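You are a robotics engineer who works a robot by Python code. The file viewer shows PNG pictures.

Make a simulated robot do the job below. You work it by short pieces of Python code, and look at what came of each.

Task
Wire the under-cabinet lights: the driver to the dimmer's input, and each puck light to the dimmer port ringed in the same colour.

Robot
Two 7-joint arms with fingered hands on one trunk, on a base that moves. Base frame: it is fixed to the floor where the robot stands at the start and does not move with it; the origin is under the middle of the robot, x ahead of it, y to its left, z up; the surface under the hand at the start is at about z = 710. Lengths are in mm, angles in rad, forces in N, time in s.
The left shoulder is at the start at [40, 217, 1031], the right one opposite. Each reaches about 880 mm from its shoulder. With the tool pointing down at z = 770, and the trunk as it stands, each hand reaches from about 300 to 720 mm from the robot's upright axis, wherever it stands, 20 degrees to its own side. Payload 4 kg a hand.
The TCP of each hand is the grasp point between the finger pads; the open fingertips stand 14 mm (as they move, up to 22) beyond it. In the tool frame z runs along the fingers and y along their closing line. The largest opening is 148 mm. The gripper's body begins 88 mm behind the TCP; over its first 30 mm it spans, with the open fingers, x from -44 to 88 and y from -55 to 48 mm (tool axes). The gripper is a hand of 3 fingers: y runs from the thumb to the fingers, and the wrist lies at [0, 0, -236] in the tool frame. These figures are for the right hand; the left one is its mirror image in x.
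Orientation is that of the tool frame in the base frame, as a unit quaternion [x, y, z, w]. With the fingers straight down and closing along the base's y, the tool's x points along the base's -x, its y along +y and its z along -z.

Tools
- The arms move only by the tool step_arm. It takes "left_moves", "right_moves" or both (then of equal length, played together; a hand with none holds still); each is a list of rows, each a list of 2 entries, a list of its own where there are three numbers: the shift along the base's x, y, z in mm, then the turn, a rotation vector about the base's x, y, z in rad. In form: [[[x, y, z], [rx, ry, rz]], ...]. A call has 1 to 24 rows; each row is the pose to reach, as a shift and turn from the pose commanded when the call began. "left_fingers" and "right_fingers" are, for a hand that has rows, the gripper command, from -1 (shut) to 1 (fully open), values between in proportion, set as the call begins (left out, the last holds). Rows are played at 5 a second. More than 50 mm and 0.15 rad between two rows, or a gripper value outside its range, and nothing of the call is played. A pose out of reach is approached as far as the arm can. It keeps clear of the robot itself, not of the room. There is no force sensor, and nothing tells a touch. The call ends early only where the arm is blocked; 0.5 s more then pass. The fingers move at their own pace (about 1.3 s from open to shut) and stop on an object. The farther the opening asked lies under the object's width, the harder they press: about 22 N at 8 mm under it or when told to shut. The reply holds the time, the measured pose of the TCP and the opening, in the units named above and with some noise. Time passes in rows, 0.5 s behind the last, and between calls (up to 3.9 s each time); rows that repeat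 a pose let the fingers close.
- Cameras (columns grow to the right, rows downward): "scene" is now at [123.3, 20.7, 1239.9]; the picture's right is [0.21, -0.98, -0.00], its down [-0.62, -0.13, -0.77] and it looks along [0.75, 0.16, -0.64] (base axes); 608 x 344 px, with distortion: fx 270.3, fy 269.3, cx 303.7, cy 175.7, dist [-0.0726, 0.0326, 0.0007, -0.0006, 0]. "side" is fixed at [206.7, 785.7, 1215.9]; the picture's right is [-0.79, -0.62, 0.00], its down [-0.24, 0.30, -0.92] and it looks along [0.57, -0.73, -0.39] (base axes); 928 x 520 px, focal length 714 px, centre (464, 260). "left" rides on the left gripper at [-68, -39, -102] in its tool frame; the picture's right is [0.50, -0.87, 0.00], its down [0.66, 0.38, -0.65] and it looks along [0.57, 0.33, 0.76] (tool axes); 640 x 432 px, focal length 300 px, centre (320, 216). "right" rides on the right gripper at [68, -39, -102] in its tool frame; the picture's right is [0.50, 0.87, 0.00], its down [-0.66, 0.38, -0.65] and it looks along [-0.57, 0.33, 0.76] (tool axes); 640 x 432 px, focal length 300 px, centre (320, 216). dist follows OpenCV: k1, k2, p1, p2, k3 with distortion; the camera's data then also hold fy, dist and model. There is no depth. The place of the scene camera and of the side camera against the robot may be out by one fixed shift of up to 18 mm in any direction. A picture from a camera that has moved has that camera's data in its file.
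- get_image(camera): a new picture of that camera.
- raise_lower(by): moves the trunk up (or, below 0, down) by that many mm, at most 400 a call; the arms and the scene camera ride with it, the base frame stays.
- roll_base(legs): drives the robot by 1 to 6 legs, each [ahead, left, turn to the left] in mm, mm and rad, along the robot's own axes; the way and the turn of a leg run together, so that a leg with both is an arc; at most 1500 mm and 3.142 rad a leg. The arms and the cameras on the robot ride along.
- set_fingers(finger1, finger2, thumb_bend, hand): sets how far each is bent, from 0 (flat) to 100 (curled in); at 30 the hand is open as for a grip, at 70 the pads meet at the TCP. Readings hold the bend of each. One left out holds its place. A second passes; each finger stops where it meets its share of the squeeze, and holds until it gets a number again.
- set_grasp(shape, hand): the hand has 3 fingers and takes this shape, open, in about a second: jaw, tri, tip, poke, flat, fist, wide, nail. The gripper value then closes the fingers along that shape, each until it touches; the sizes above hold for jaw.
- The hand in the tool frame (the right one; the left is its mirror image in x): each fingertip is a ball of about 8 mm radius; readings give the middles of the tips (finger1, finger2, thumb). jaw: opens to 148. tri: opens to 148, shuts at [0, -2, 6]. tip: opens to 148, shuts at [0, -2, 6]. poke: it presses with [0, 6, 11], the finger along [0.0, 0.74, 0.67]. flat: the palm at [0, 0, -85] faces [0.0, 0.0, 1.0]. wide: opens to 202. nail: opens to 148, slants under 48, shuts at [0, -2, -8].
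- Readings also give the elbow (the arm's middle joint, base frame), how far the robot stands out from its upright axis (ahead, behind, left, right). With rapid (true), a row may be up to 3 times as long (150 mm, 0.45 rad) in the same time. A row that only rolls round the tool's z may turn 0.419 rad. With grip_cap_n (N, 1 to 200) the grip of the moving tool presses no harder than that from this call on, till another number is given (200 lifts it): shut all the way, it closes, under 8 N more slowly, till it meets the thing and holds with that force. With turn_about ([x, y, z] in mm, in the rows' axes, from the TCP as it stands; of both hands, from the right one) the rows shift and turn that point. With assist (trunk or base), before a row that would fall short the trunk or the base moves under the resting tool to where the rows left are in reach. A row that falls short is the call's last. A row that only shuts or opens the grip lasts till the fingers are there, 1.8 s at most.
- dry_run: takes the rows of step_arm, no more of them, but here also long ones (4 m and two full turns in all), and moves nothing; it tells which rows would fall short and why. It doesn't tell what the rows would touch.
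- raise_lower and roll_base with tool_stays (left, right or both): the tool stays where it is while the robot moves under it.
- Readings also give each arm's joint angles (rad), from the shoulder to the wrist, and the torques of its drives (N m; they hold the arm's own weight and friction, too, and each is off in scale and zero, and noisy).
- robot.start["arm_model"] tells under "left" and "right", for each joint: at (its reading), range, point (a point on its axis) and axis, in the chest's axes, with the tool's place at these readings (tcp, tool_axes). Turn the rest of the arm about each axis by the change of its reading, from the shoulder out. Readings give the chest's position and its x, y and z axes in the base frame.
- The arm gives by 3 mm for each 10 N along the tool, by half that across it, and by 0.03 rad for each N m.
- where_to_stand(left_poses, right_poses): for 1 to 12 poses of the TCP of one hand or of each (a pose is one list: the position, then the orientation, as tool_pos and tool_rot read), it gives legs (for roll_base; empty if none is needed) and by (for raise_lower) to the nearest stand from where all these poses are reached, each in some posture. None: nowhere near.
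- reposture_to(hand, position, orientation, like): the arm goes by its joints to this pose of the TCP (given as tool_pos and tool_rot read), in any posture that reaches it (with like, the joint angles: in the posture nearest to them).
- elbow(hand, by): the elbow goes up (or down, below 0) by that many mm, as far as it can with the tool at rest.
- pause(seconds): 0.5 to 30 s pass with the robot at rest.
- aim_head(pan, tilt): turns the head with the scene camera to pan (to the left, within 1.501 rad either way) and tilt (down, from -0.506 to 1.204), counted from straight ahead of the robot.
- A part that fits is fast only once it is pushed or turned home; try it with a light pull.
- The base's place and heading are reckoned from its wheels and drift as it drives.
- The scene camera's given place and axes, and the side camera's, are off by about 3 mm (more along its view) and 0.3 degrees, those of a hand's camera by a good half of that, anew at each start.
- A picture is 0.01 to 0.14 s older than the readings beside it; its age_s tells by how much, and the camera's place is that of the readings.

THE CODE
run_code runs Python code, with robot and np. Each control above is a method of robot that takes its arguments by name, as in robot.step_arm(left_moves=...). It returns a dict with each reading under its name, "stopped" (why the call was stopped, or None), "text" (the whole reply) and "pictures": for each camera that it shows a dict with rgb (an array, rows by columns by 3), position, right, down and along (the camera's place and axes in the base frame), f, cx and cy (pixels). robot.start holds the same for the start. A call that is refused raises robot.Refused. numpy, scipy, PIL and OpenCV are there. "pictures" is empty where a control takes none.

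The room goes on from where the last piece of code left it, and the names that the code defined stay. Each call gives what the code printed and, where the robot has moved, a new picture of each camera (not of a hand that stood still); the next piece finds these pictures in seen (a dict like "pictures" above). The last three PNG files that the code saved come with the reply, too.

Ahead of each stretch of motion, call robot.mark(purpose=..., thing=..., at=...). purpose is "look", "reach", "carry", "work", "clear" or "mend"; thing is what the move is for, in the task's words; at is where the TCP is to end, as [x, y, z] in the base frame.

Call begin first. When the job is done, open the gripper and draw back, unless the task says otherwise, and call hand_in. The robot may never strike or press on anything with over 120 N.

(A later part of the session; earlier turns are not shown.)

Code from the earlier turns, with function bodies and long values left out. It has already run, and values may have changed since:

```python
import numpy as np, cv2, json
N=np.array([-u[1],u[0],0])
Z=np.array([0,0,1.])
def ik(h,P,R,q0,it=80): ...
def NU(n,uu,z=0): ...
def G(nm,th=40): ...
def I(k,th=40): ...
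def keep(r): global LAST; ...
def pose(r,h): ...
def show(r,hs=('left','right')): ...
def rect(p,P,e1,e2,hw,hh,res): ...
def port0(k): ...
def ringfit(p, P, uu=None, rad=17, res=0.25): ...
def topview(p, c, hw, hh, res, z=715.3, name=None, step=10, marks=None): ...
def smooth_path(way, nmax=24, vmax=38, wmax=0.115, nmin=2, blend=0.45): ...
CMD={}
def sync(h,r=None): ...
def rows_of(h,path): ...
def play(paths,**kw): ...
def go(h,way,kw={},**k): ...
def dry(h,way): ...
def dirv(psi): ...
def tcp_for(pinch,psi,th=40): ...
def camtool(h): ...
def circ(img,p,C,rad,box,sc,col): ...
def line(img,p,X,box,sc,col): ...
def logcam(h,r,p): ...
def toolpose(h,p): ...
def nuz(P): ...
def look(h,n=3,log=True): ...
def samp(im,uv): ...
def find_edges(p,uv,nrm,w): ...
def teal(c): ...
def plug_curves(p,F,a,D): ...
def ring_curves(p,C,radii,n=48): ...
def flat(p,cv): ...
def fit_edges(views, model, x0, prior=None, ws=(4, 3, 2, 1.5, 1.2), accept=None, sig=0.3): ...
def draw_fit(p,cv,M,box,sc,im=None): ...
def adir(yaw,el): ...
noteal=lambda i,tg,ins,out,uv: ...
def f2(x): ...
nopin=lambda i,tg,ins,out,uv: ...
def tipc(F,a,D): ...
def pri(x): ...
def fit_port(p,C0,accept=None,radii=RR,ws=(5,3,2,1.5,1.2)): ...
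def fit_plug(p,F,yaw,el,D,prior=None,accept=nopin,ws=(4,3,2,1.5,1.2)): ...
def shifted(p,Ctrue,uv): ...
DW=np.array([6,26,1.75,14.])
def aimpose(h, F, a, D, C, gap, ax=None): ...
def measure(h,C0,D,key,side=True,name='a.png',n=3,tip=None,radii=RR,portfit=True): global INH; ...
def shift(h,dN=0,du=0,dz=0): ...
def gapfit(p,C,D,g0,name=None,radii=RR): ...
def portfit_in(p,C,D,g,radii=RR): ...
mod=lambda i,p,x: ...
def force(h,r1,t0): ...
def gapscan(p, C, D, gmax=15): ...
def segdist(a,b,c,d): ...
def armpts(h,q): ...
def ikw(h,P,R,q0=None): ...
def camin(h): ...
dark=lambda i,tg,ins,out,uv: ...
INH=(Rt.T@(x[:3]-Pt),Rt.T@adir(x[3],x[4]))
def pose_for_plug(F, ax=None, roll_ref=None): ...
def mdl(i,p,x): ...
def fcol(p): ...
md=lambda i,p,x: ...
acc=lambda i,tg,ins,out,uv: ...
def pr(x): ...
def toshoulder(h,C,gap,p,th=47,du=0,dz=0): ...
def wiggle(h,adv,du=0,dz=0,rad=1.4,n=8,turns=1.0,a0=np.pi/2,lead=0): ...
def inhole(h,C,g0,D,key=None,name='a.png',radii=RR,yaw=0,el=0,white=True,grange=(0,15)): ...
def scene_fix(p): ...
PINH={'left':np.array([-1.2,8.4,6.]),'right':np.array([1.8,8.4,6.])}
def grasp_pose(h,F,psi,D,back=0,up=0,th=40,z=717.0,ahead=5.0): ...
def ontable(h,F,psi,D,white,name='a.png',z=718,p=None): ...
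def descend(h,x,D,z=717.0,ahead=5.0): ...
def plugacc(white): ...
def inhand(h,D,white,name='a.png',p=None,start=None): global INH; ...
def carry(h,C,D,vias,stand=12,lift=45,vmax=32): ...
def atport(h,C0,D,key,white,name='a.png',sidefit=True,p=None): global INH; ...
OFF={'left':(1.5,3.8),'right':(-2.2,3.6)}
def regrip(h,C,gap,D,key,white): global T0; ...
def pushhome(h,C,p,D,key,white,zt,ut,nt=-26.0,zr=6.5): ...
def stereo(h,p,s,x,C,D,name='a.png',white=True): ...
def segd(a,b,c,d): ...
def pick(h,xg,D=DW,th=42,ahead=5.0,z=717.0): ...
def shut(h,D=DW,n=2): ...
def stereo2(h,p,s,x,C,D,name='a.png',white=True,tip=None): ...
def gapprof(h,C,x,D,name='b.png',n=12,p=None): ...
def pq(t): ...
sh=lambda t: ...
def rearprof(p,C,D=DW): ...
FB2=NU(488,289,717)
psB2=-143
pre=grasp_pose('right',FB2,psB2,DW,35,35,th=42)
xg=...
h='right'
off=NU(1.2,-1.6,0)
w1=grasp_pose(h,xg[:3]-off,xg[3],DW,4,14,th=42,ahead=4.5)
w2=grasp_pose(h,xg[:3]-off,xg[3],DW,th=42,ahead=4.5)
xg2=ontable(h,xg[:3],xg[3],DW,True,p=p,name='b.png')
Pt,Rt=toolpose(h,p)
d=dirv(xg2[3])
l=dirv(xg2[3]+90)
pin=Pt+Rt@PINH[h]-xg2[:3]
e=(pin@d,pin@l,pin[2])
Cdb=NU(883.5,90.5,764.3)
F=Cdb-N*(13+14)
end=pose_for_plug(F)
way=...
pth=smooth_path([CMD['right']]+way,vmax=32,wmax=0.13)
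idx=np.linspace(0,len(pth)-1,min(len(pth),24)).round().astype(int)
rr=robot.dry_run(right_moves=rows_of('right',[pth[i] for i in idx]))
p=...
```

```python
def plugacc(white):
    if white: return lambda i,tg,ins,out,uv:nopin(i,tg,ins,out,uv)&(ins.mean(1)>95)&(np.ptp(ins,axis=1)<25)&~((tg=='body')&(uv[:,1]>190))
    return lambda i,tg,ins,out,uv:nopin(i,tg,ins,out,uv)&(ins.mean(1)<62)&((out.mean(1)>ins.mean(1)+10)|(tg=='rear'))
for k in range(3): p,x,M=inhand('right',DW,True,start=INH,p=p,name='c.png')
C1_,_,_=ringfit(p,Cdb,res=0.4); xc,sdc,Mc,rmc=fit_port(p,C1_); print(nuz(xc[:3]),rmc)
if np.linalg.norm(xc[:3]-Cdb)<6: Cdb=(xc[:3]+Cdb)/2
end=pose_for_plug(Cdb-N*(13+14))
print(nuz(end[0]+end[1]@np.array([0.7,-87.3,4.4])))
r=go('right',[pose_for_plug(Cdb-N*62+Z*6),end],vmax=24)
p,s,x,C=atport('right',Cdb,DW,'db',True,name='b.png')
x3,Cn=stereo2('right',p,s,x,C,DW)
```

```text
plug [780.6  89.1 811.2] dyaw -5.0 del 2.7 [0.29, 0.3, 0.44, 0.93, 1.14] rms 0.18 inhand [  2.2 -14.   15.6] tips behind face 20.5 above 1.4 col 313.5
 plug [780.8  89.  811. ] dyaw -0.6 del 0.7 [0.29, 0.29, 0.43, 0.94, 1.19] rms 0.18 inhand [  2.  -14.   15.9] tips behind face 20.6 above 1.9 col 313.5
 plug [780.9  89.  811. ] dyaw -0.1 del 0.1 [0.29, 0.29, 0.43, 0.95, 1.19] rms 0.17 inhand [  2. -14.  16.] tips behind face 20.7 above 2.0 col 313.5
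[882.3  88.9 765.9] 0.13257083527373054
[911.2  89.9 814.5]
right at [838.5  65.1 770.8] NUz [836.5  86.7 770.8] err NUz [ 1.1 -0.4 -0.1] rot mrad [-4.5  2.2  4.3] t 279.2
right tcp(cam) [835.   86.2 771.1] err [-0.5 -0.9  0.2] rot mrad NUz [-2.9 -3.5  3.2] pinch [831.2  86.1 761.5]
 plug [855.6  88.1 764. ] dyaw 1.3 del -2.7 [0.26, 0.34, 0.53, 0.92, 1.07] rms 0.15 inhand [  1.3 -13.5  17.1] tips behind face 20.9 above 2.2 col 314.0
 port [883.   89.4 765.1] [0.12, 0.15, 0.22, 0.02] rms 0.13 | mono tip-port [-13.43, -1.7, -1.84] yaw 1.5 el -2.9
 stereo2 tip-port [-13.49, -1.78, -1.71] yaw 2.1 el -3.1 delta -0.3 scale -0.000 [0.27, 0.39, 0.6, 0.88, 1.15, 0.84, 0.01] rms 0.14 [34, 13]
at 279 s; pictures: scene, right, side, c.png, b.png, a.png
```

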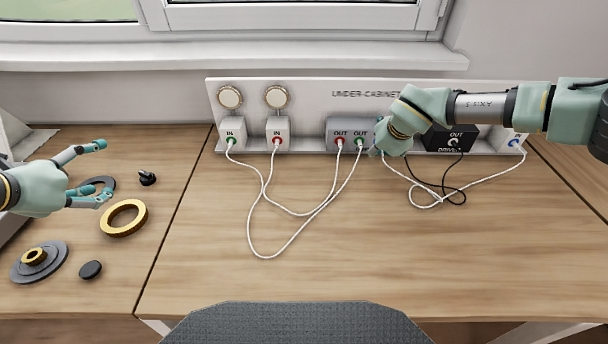

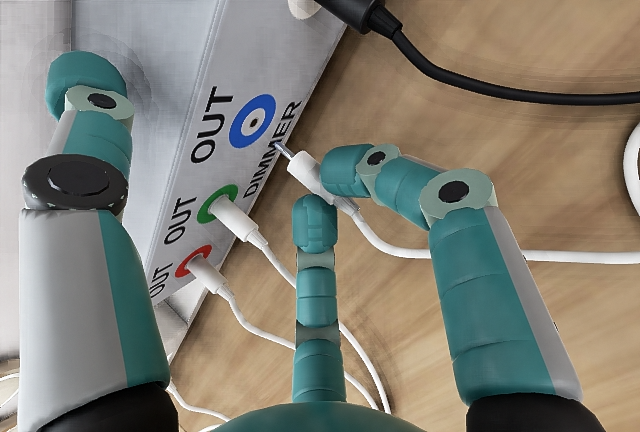

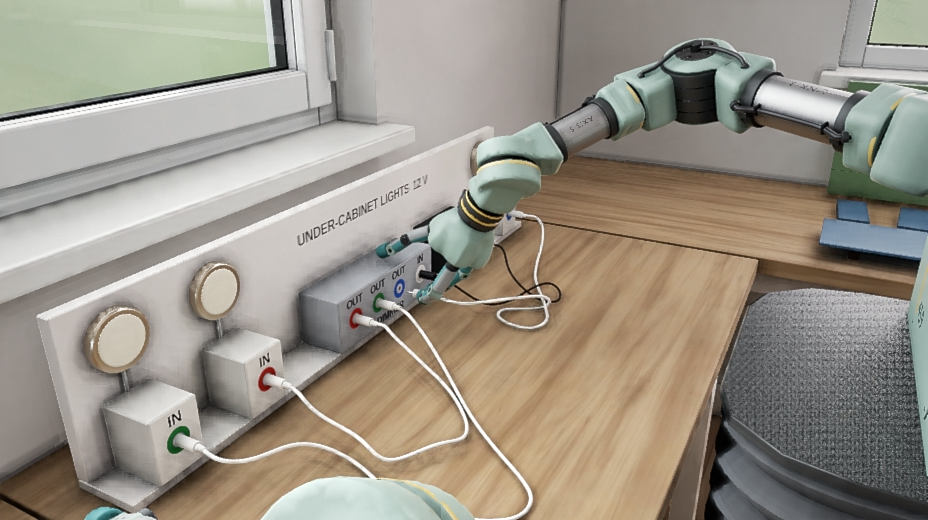

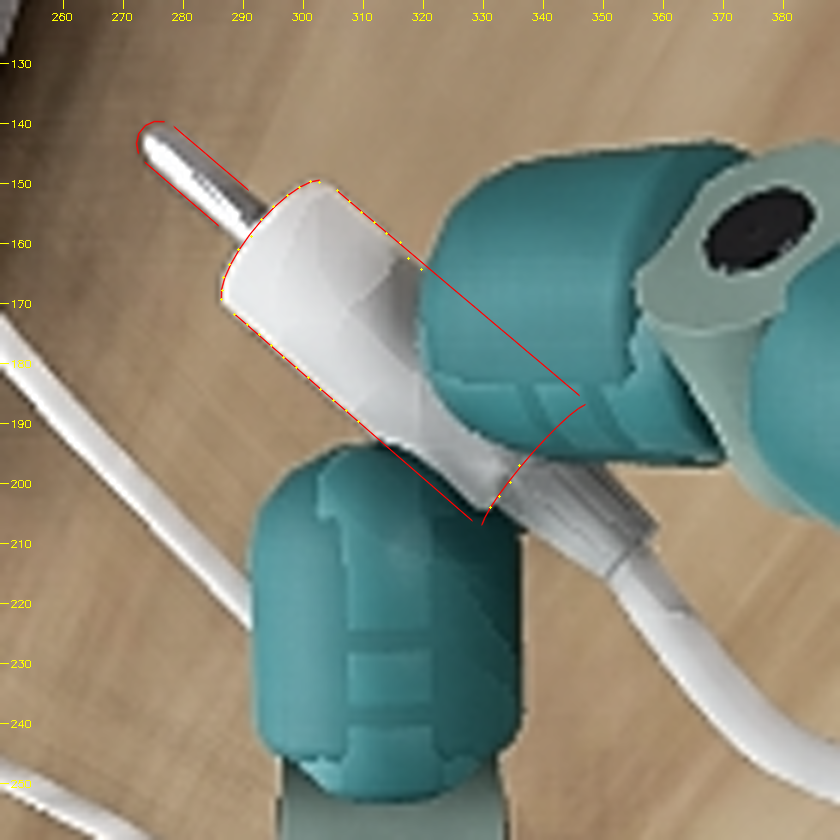

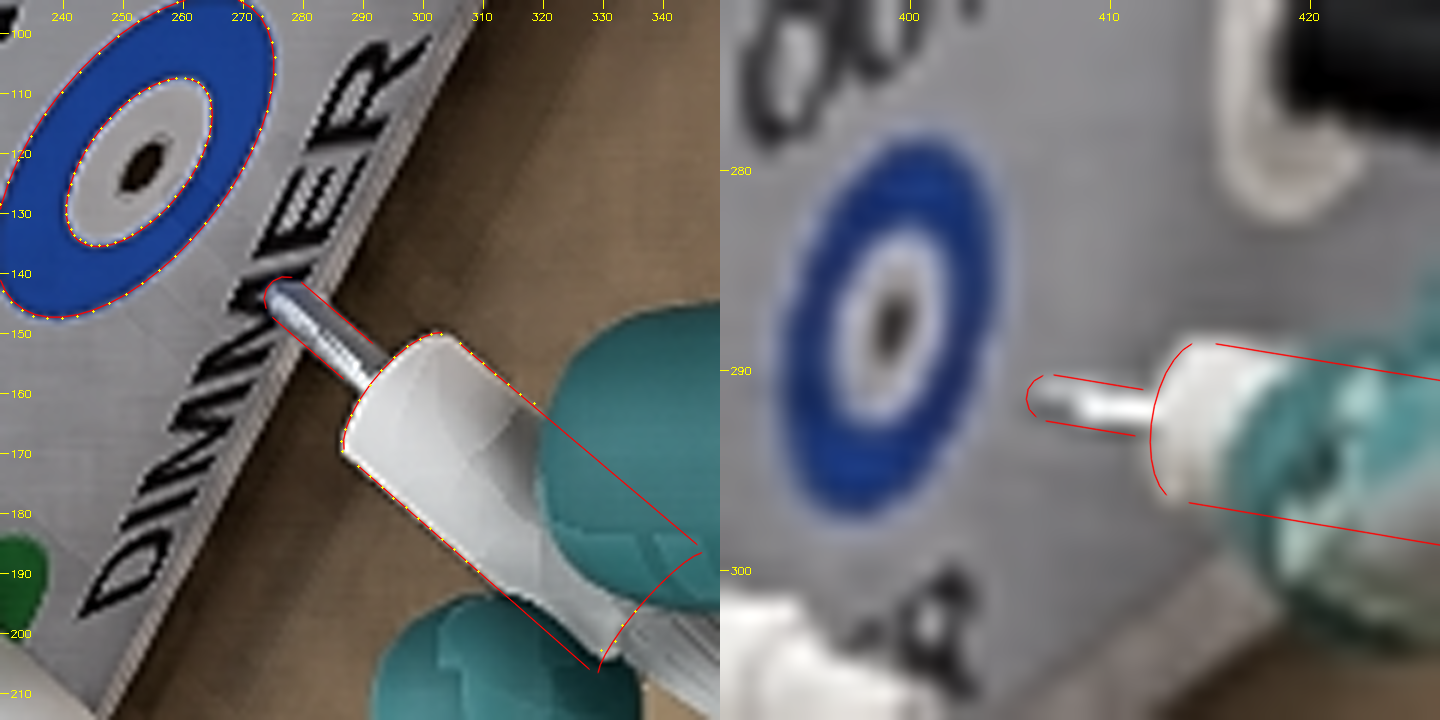

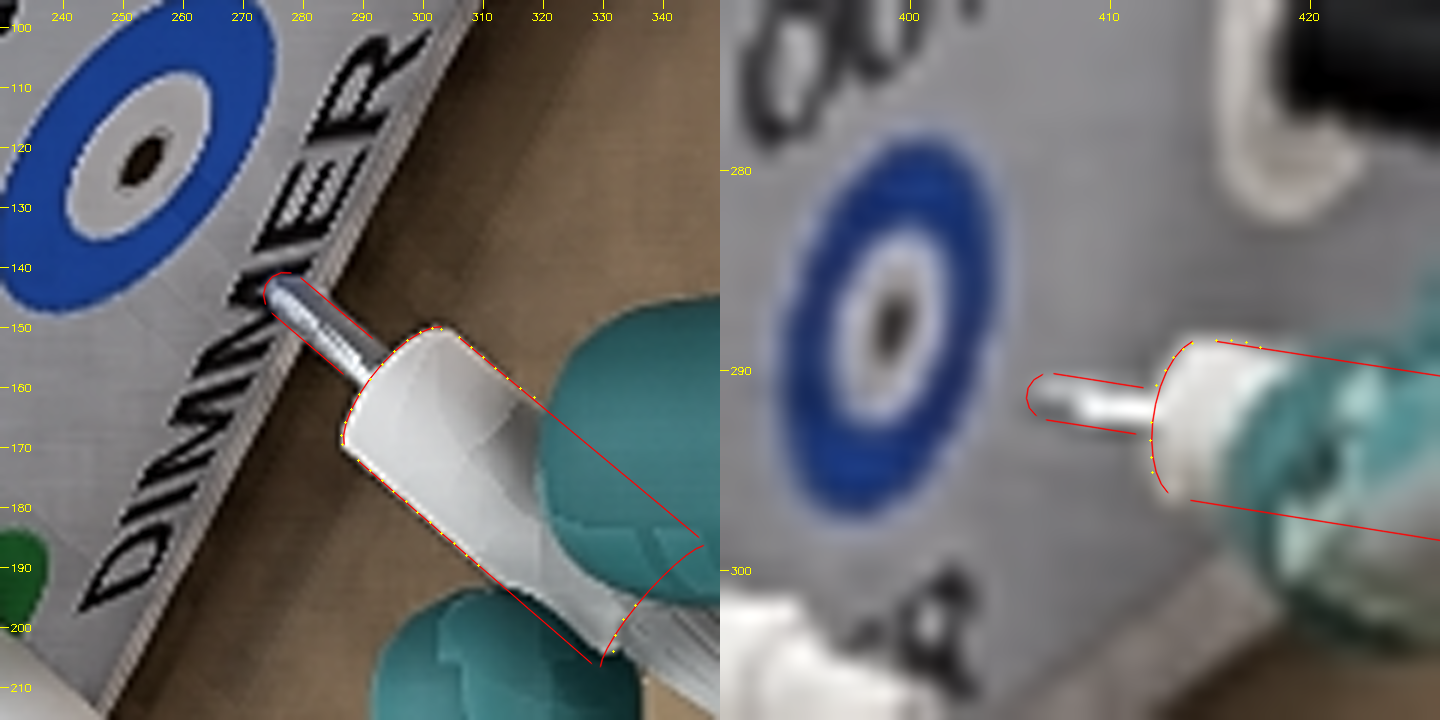

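```python
r=go('right',[aimpose('right',x3[:3],adir(x3[3],x3[4]),DW,Cn+Z*0.2,2.0)],vmax=6); T0=r['right_joint torques']
p,s,x,C=atport('right',C,DW,'db',True,name='b.png')
x3,Cn=stereo2('right',p,s,x,C,DW)
```

```text
right at [848.9  67.7 770.4] NUz [847.2  86.  770.4] err NUz [ 0.6 -1.7 -0.6] rot mrad [-6.3  4.8  1.3] t 280.4
right tcp(cam) [847.1  86.  769.8] err [ 0.4 -1.7 -1.1] rot mrad NUz [-4.7 -6.5  2.1] pinch [843.7  85.8 760. ]
 plug [867.4  89.1 764.8] dyaw -0.1 del 1.4 [0.27, 0.31, 0.47, 0.88, 1.1] rms 0.16 inhand [  1.8 -13.8  16. ] tips behind face 20.5 above 1.7 col 314.5
 port [883.1  89.1 764.1] [0.12, 0.15, 0.23, 0.02] rms 0.11 | mono tip-port [-1.66, 0.17, 1.04] yaw -0.7 el 1.4
 stereo2 tip-port [-1.21, -0.21, 0.26] yaw -0.8 el 1.3 delta -0.9 scale -0.002 [0.32, 0.42, 0.64, 0.87, 1.22, 0.89, 0.01] rms 0.16 [34, 11]
at 280 s; pictures: scene, right, side, b.png, a.png
```

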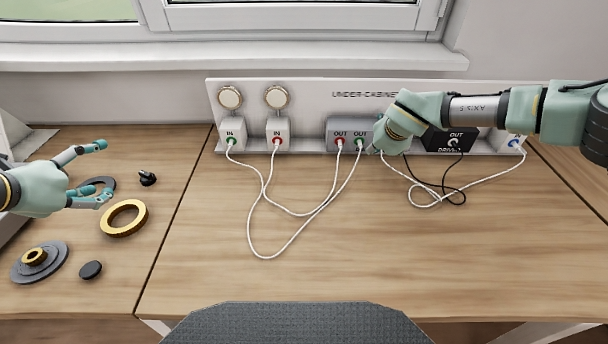

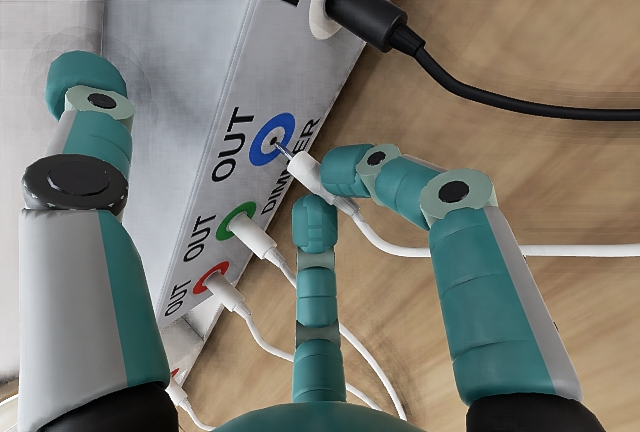

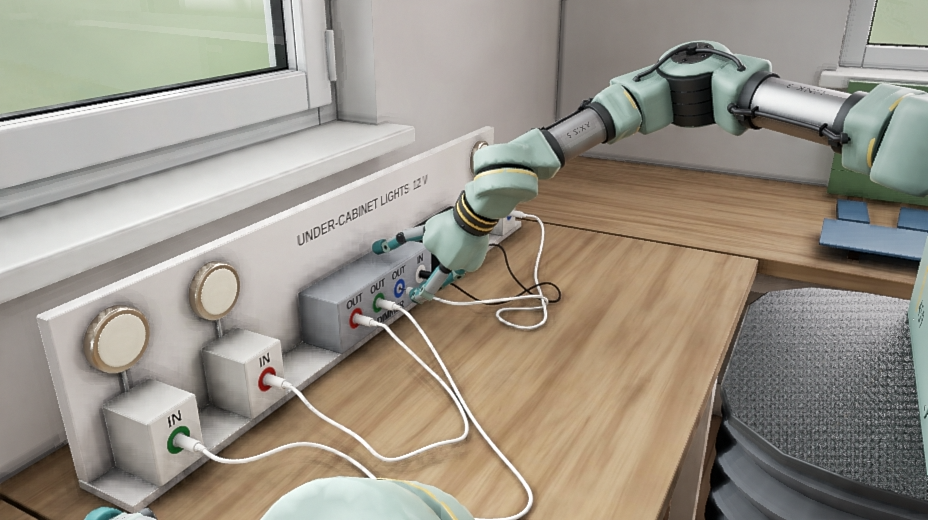

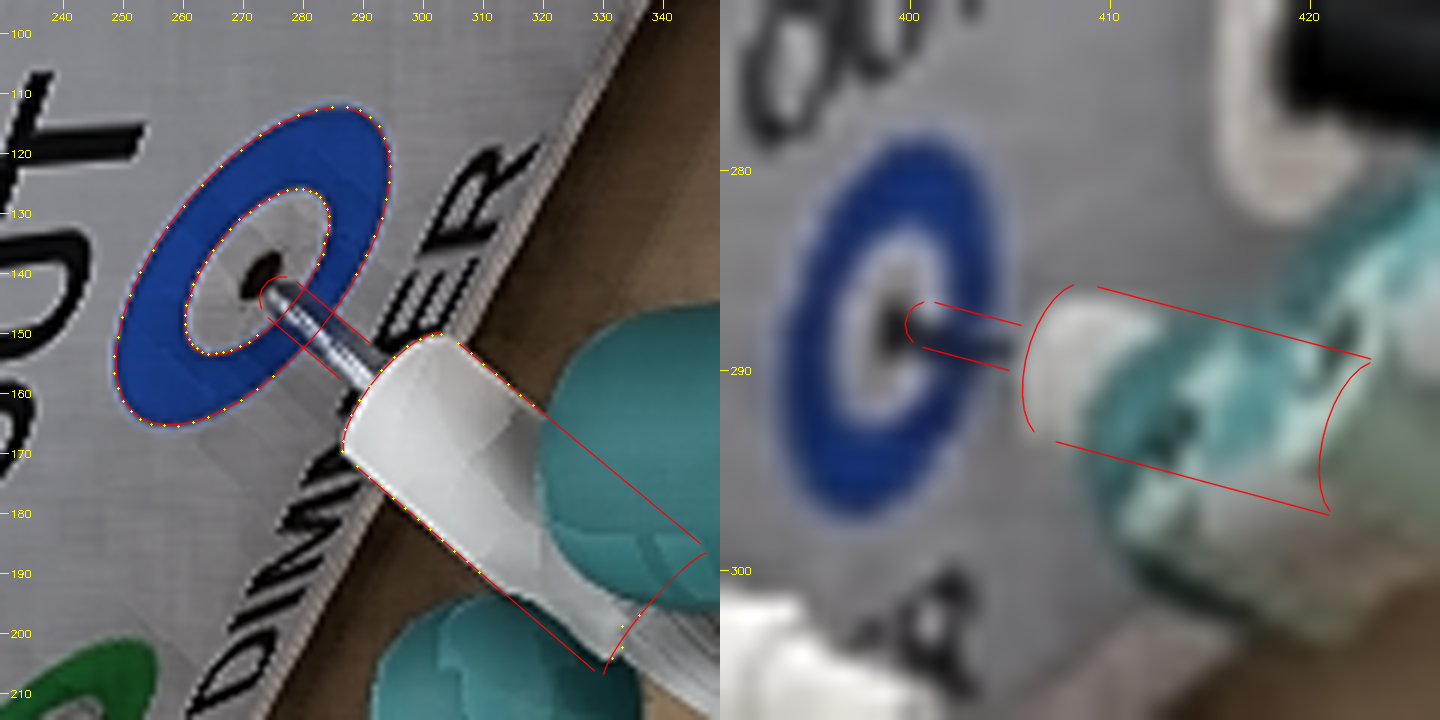

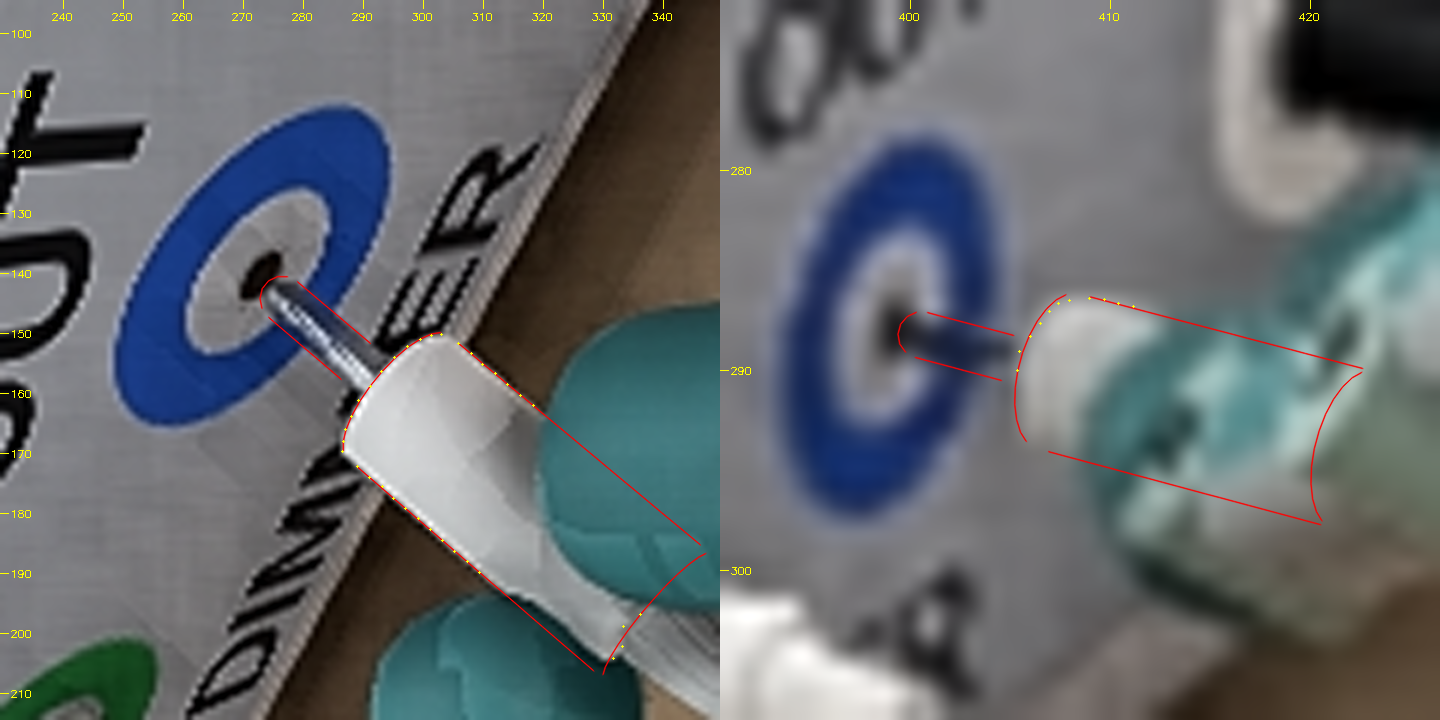

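```python
robot.mark(purpose='work',thing="push the plug into the dimmer's blue port",at=(C-27*N+6*Z).tolist())
r=play({'right':[shift('right',1.6,0.2,-0.1),shift('right',3.6,0.2,0.0),shift('right',5.8,0.3,0.4),shift('right',8,0.4,0.9),shift('right',10.2,0.5,1.5)]})
print(r['right_fingertips'][:2],force('right',r,T0)[0])
p,C,x=inhole('right',C,9,DW,'db',grange=(5,15))
```

```text
right at [858.9  69.2 772.4] NUz [857.4  86.3 772.4] err NUz [ 0.5 -1.9 -0.1] rot mrad [-5.   6.2  1.8] t 281.9
[[11.4, 4.1, 4.1], [-9.6, 3.6, 1.9]] [ 3.2 -0.2 -0.6]
right tcp(cam) [857.5  87.2 771.2] err [ 0.6 -1.  -1.3] rot mrad NUz [-3.3 -7.9  0.7] pinch [854.1  87.  761.4]
 port [883.5  89.7 763.8] [0.1, 0.14, 0.22] rms 0.17
 scan gap 6.6 score 40
 face-port [-7.38, 0.07, 0.17] yaw 0.8 el -1.1 [0.09, 0.11, 0.16, 0.52, 0.64] rms 0.14 | rim-port [-33.4   0.4   0.7] | tips rel rim [ 5.9 -2.1  2. ] | tcp-port [-26.   -2.5   7.3]
at 282 s; pictures: scene, right, side, a.png
```

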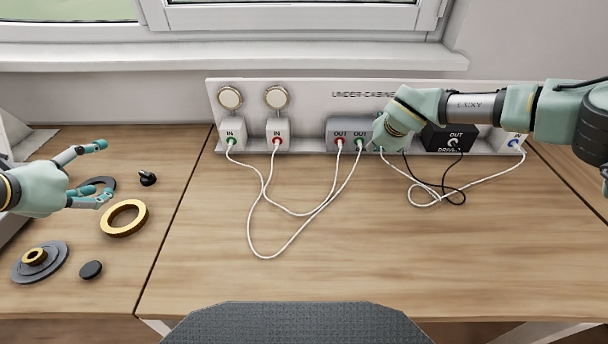

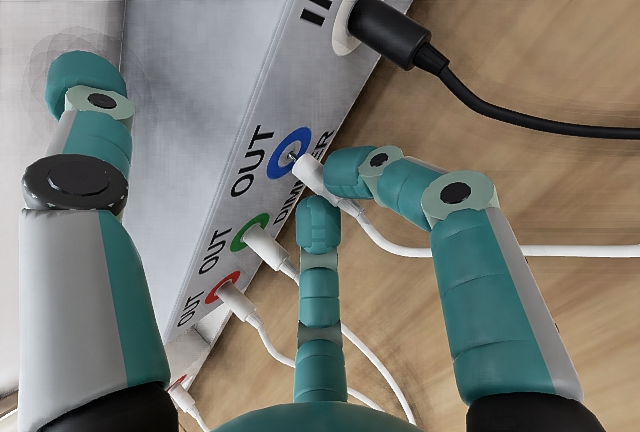

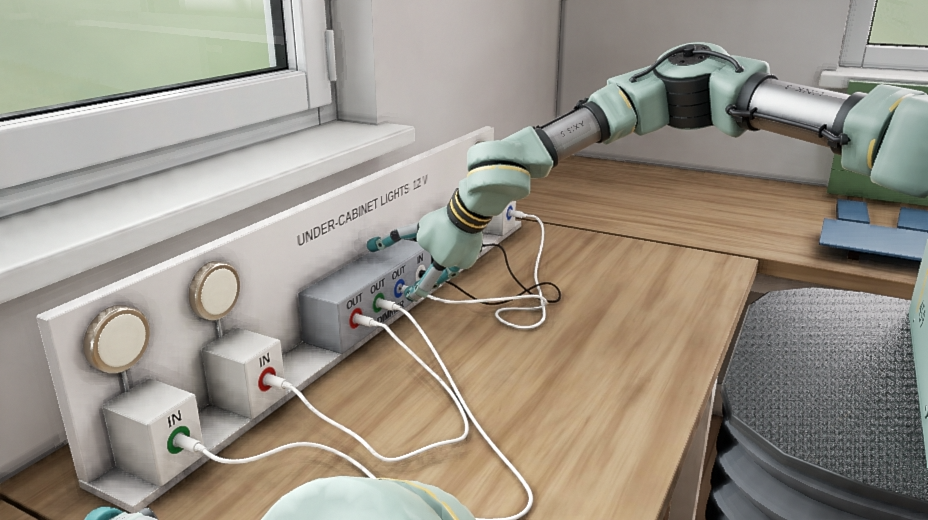

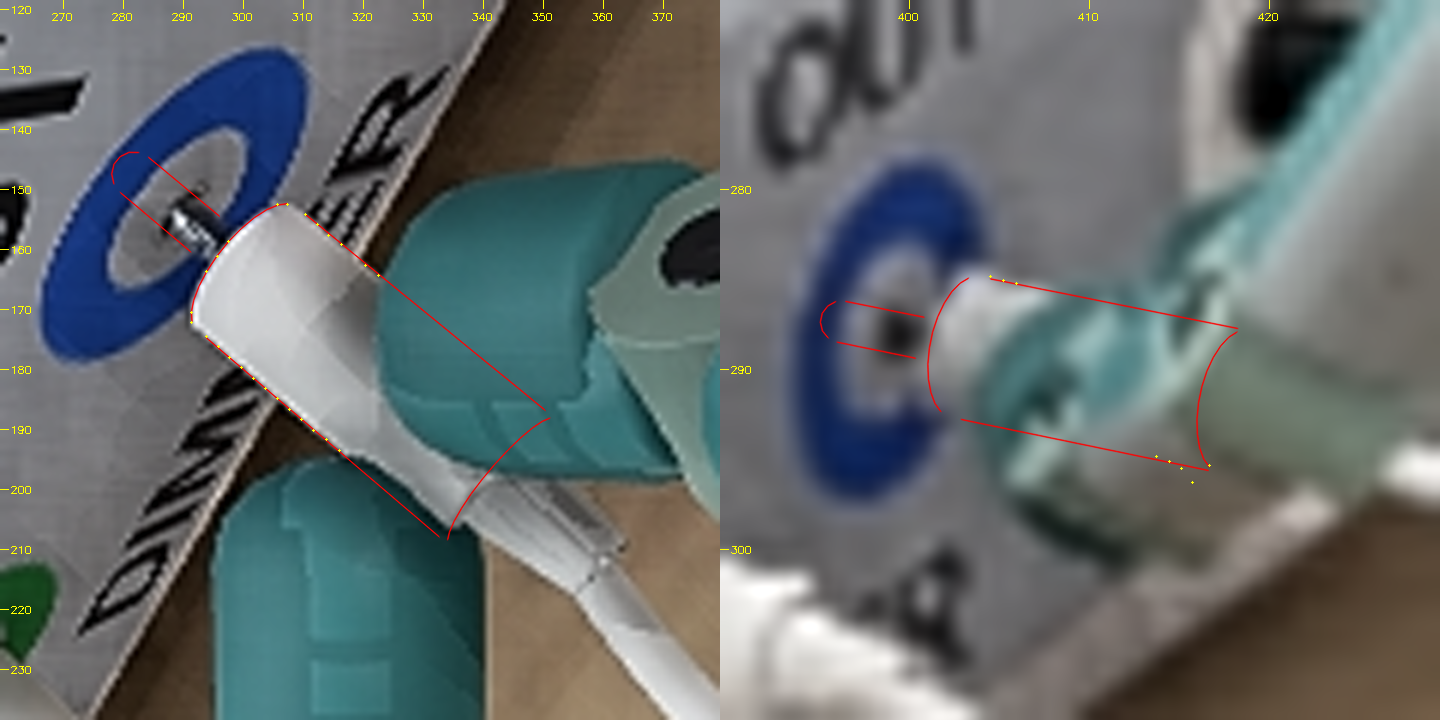

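```python
OFF['right']=(-1.8,4.8)
p,C,x=regrip('right',C,6.3,DW,'db',True)
Pt,Rt=toolpose('right',p); rel=nuz(Pt-(x[:3]-26*adir(x[3],x[4]))); g=-(x[:3]-C)@N; print('tcp rel rim',rel,'gap',g)
if 4.5<g<9 and -7.3<rel[0]<-4 and abs(rel[1]+2.2)<2.4 and 4.8<rel[2]<7.5:
    r=keep(robot.set_fingers(finger1=76,finger2=76,hand='right')); print(r['right_fingertips'][:2],force('right',r,T0)[0])
    p,C,x=inhole('right',C,g,DW,'db',grange=(4,10))
print(nuz(CMD['right'][0]-C))
```

```text
right at [845.9  65.4 768.2] NUz [843.9  87.7 768.2] err NUz [ 0.1 -1.7 -0.2] rot mrad [2.1 1.2 2.4] t 284.6
right tcp(cam) [845.2  88.  767.9] err [ 1.4 -1.5 -0.6] rot mrad NUz [ 0.6 -3.1  1.8] pinch [843.9  88.  757.6]
 port [883.2  89.2 764.2] [0.14, 0.14, 0.18] rms 0.14
 scan gap 6.9 score 40
 face-port [-7.0, 0.09, 0.11] yaw -0.1 el 0.9 [0.08, 0.09, 0.12, 0.34, 0.49] rms 0.16 | rim-port [-33.    0.1  -0.3] | tips rel rim [-7.4 -1.  -8.3] | tcp-port [-38.   -1.2   3.6]
tcp rel rim [-5.  -1.2  3.9] gap 7.004783097240039
[-39.4   0.3   4.2]
at 285 s; pictures: scene, right, side, b.png
```

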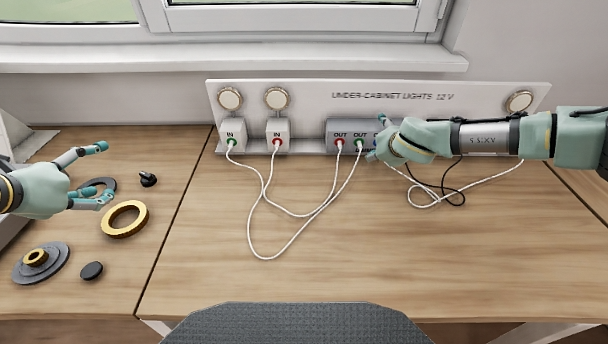

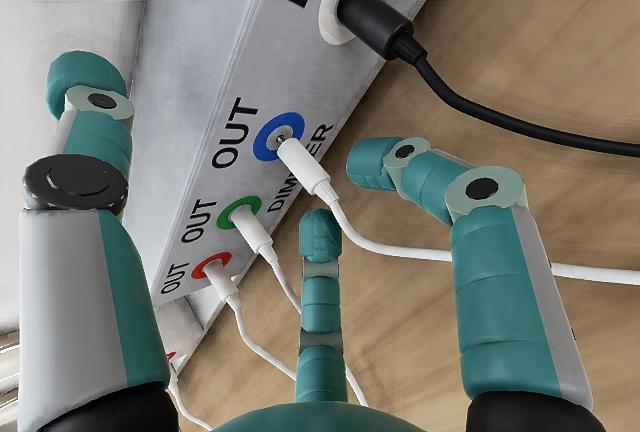

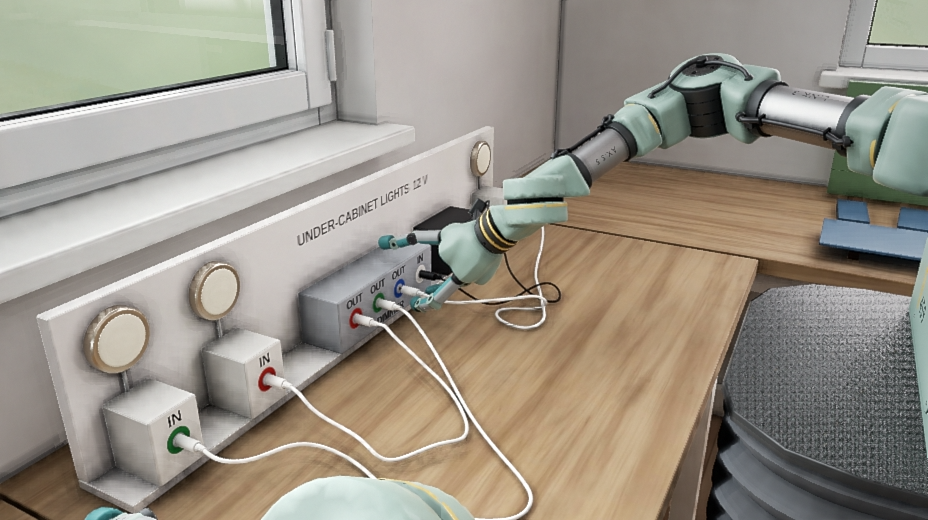

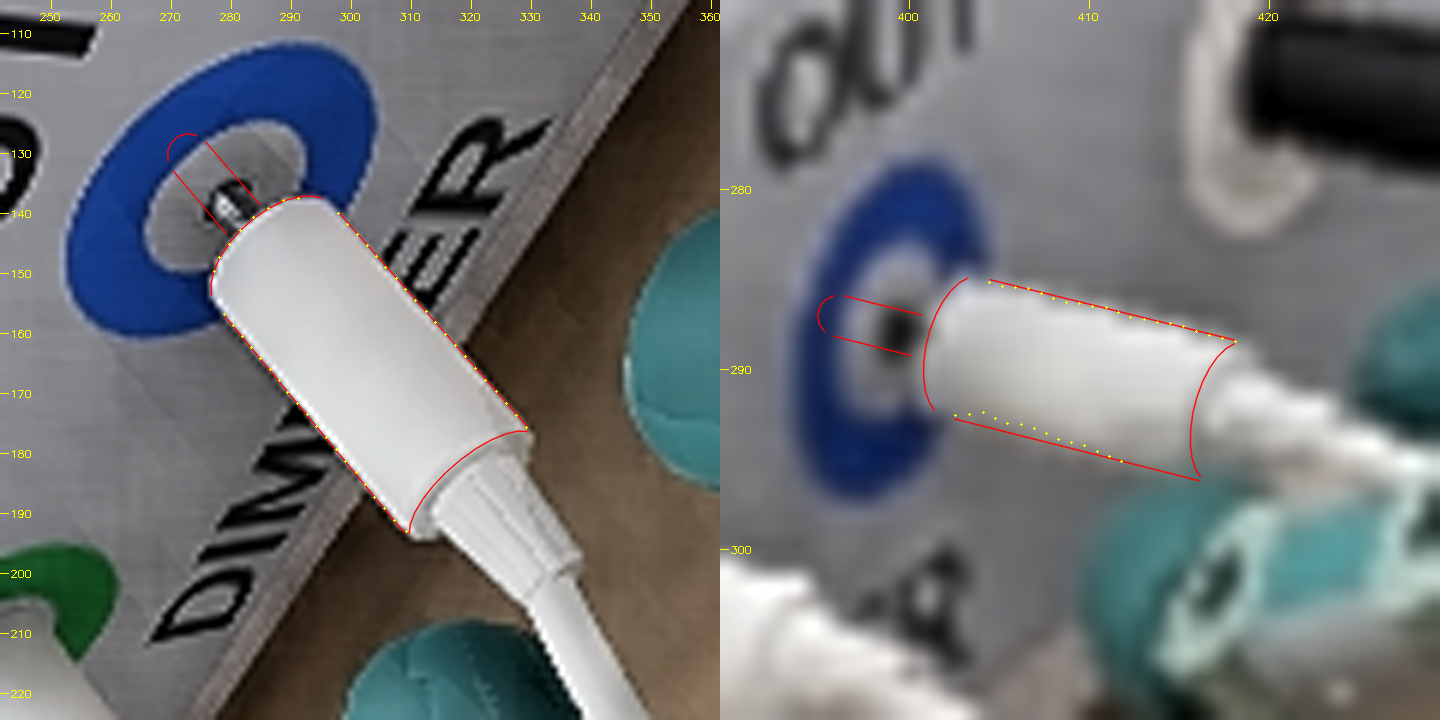

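```python
r=play({'right':[shift('right',-0.5,-0.3,2.2)]}); T0=r['right_joint torques']
r=keep(robot.set_fingers(finger1=76,finger2=76,hand='right')); print(r['right_fingertips'][:2],force('right',r,T0)[0])
p,C,x=inhole('right',C,7,DW,'db',grange=(4,10))
print(nuz(CMD['right'][0]-C))
```

```text
right at [845.4  65.7 771.4] NUz [843.4  87.3 771.4] err NUz [ 0.1 -1.8  0.8] rot mrad [-0.4  2.3  4.5] t 285.3
[[7.1, 1.9, 2.9], [-7.9, 2.5, 3.1]] [ 4.5 -0.8 -1. ]
right tcp(cam) [843.9  88.8 770.6] err [ 0.6 -0.4  0. ] rot mrad NUz [ 1.2 -2.3  2.4] pinch [842.5  88.7 760.4]
 port [883.5  89.7 764.6] [0.14, 0.14, 0.18] rms 0.14
 scan gap 6.0 score 40
 face-port [-6.92, 0.38, 0.6] yaw 2.5 el -2.6 [0.09, 0.1, 0.13, 0.48, 0.66] rms 0.17 | rim-port [-32.9   1.5   1.8] | tips rel rim [-6.  -2.9  0.5] | tcp-port [-39.6  -1.    6. ]
[-40.2  -0.6   6. ]
at 286 s; pictures: scene, right, side, a.png
```

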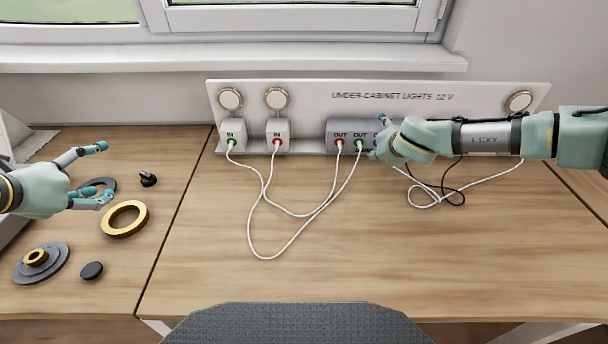

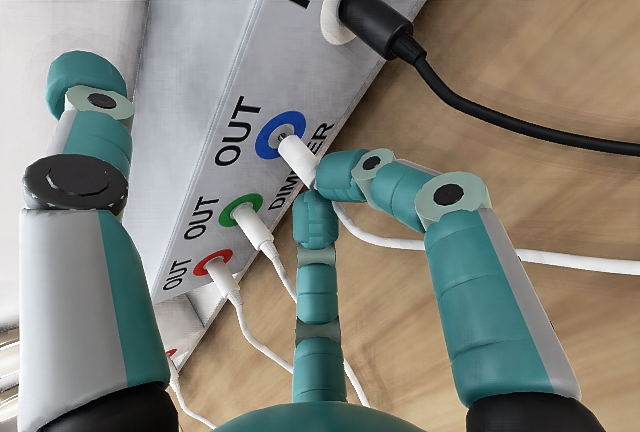

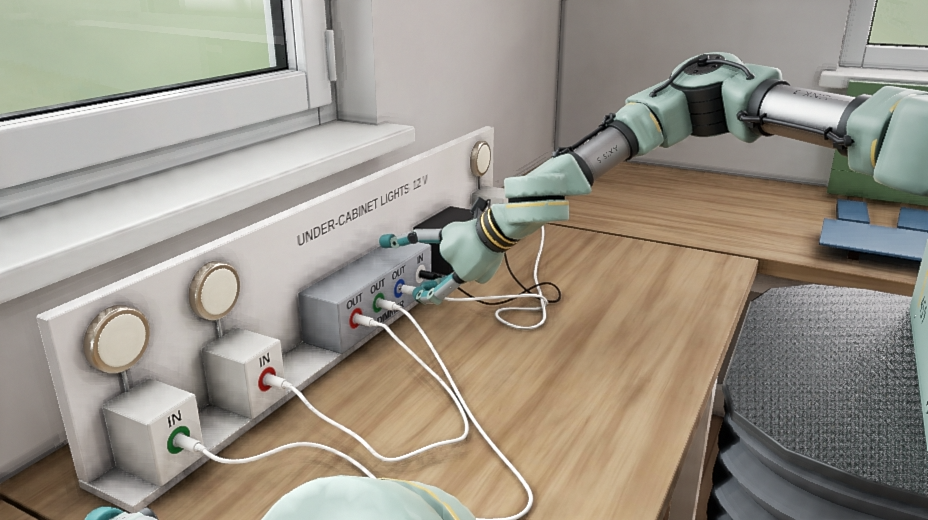

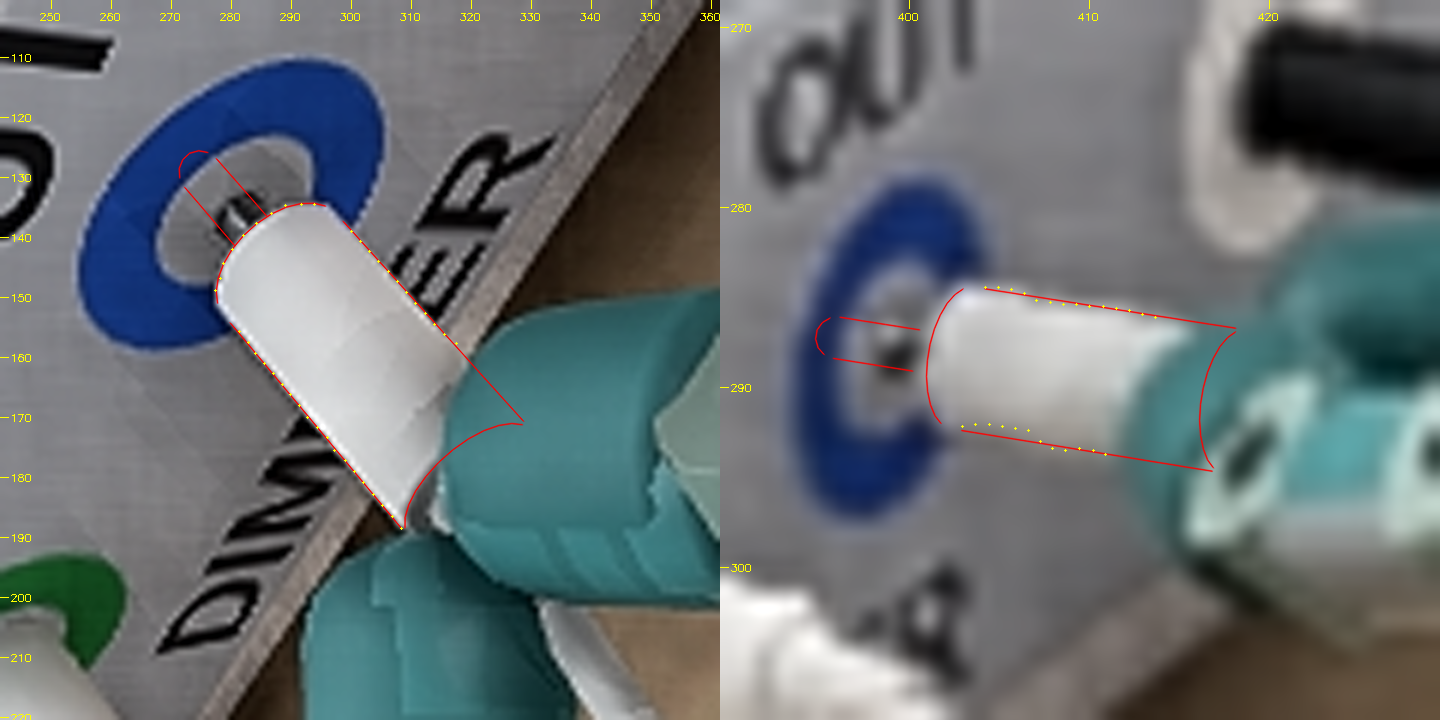

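```python
r=play({'right':[shift('right',1,-0.8,-1.2),shift('right',3.3,-1.1,-1.0),shift('right',5.8,-1.0,-0.3),shift('right',8.4,-0.9,0.3),shift('right',11,-0.7,0.8),shift('right',13.2,-0.6,1.1),shift('right',14.8,-0.6,1.3)]}); print(r['right_fingertips'][:2],force('right',r,T0)[0])
p,C,x=inhole('right',C,0.5,DW,'db',grange=(0,7))
```

```text
right at [855.1  68.2 770. ] NUz [853.4  86.6 770. ] err NUz [-4.7 -1.9 -1.9] rot mrad [ 0.4 13.2  3.8] t 288.1
[[7.2, 5.9, 3.1], [-8.3, 6.3, 2.6]] [14.4 -0.8 -1.2]
right tcp(cam) [852.9  88.2 771.5] err [-5.2 -0.4 -0.4] rot mrad NUz [  1.7 -13.9   3.5] pinch [851.4  88.2 761.3]
 port [882.3  90.4 765.1] [0.13, 0.14, 0.2] rms 0.18
 scan gap 0.8 score 37
 face-port [-0.5, -0.07, -0.21] yaw -0.3 el 2.9 [0.09, 0.12, 0.15, 0.67, 0.96] rms 0.13 | rim-port [-26.5  -0.2  -1.5] | tips rel rim [-5.1 -2.6  1.6] | tcp-port [-29.4  -2.2   6.4]
at 288 s; pictures: scene, right, side, a.png
```

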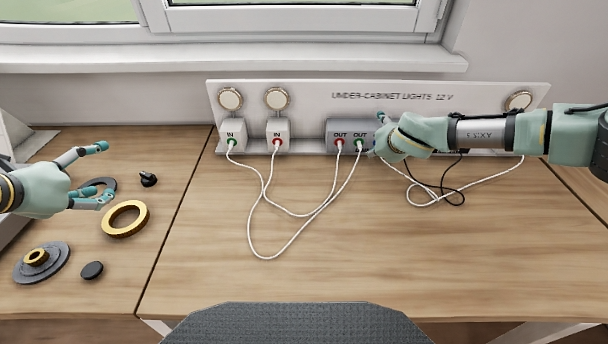

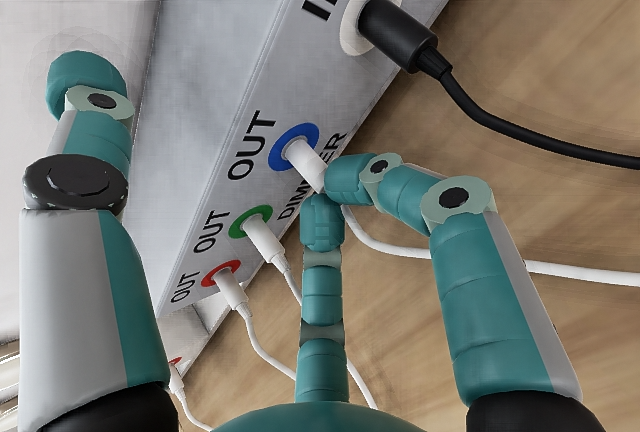

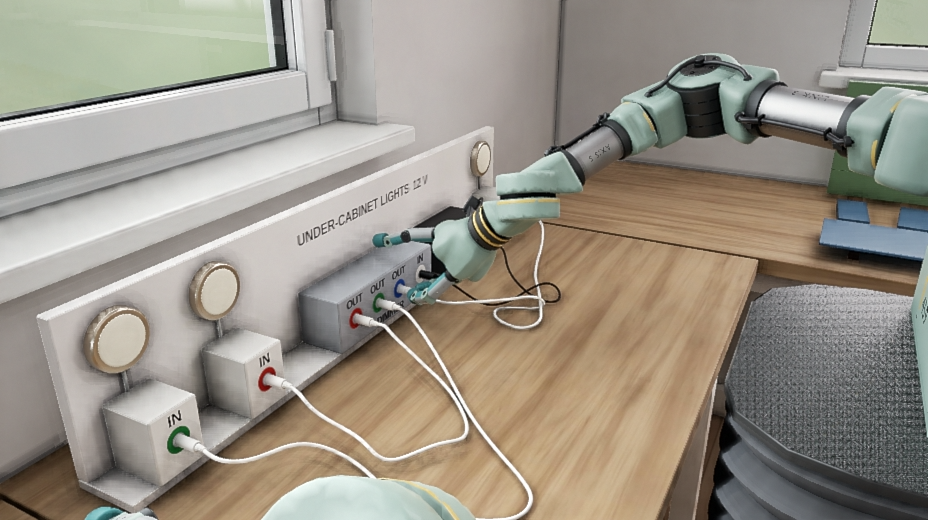

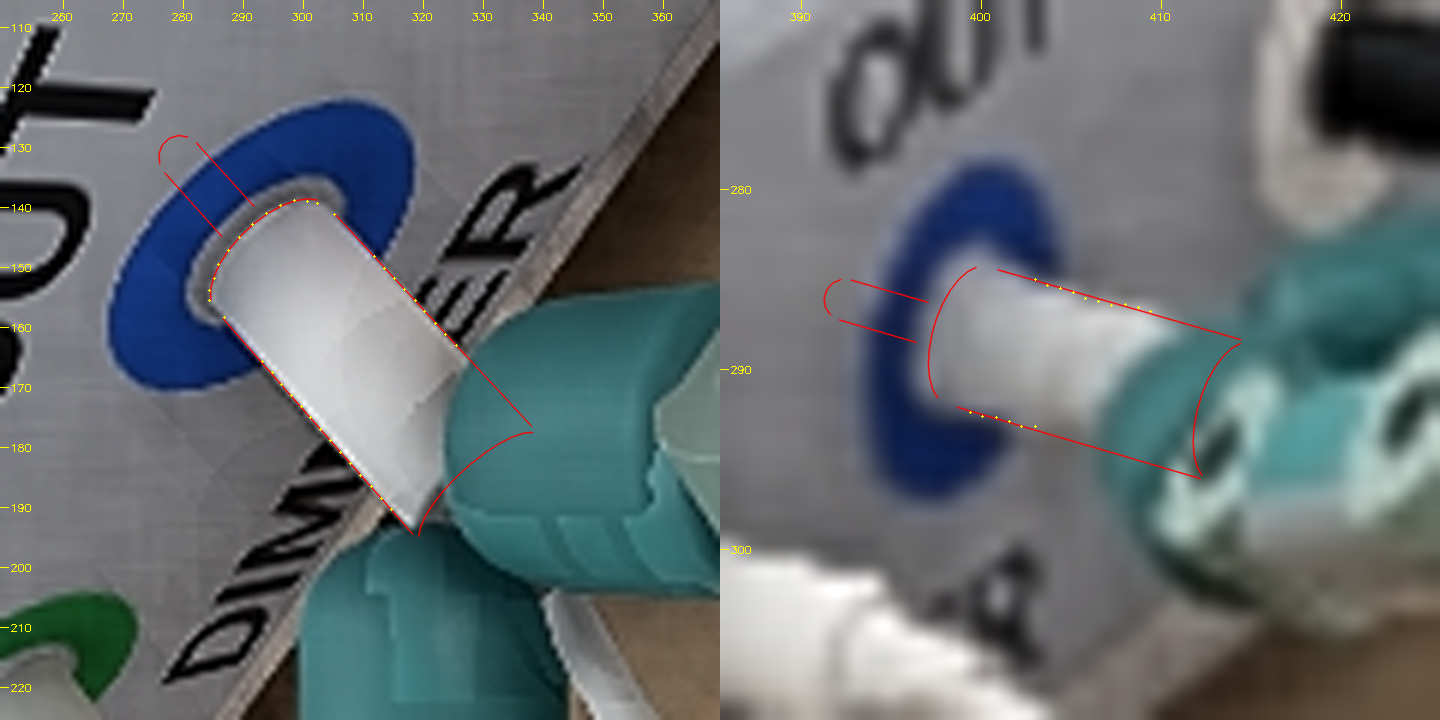

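```python
r=play({'right':[shift('right',0,0.2,1.1),shift('right',0.5,0.4,2.2),shift('right',1.3,0.4,2.5)]}); print(r['right_fingertips'][:2],force('right',r,T0)[0])
p,C,x=inhole('right',C,0.4,DW,'db',grange=(0,2))
```

```text
right at [855.8  67.4 771.9] NUz [854.   87.5 771.9] err NUz [-5.5 -1.4 -2.5] rot mrad [ 1.6 14.6  4.4] t 288.9
[[7.2, 5.9, 3.1], [-8.3, 6.3, 2.6]] [16.1 -0.5 -0.9]
right tcp(cam) [853.4  86.2 773.2] err [-6.  -2.8 -1.3] rot mrad NUz [  1.3 -13.8   3.7] pinch [851.9  86.2 762.9]
 port [882.   88.5 766.2] [0.13, 0.15, 0.2] rms 0.24
 scan gap 0.6 score 39
 face-port [-0.34, -0.07, 0.1] yaw 0.6 el 1.2 [0.09, 0.13, 0.17, 0.68, 0.98] rms 0.19 | rim-port [-26.3   0.2  -0.4] | tips rel rim [-4.5 -3.1  1. ] | tcp-port [-28.6  -2.4   6.9]
at 289 s; pictures: scene, side, a.png
```

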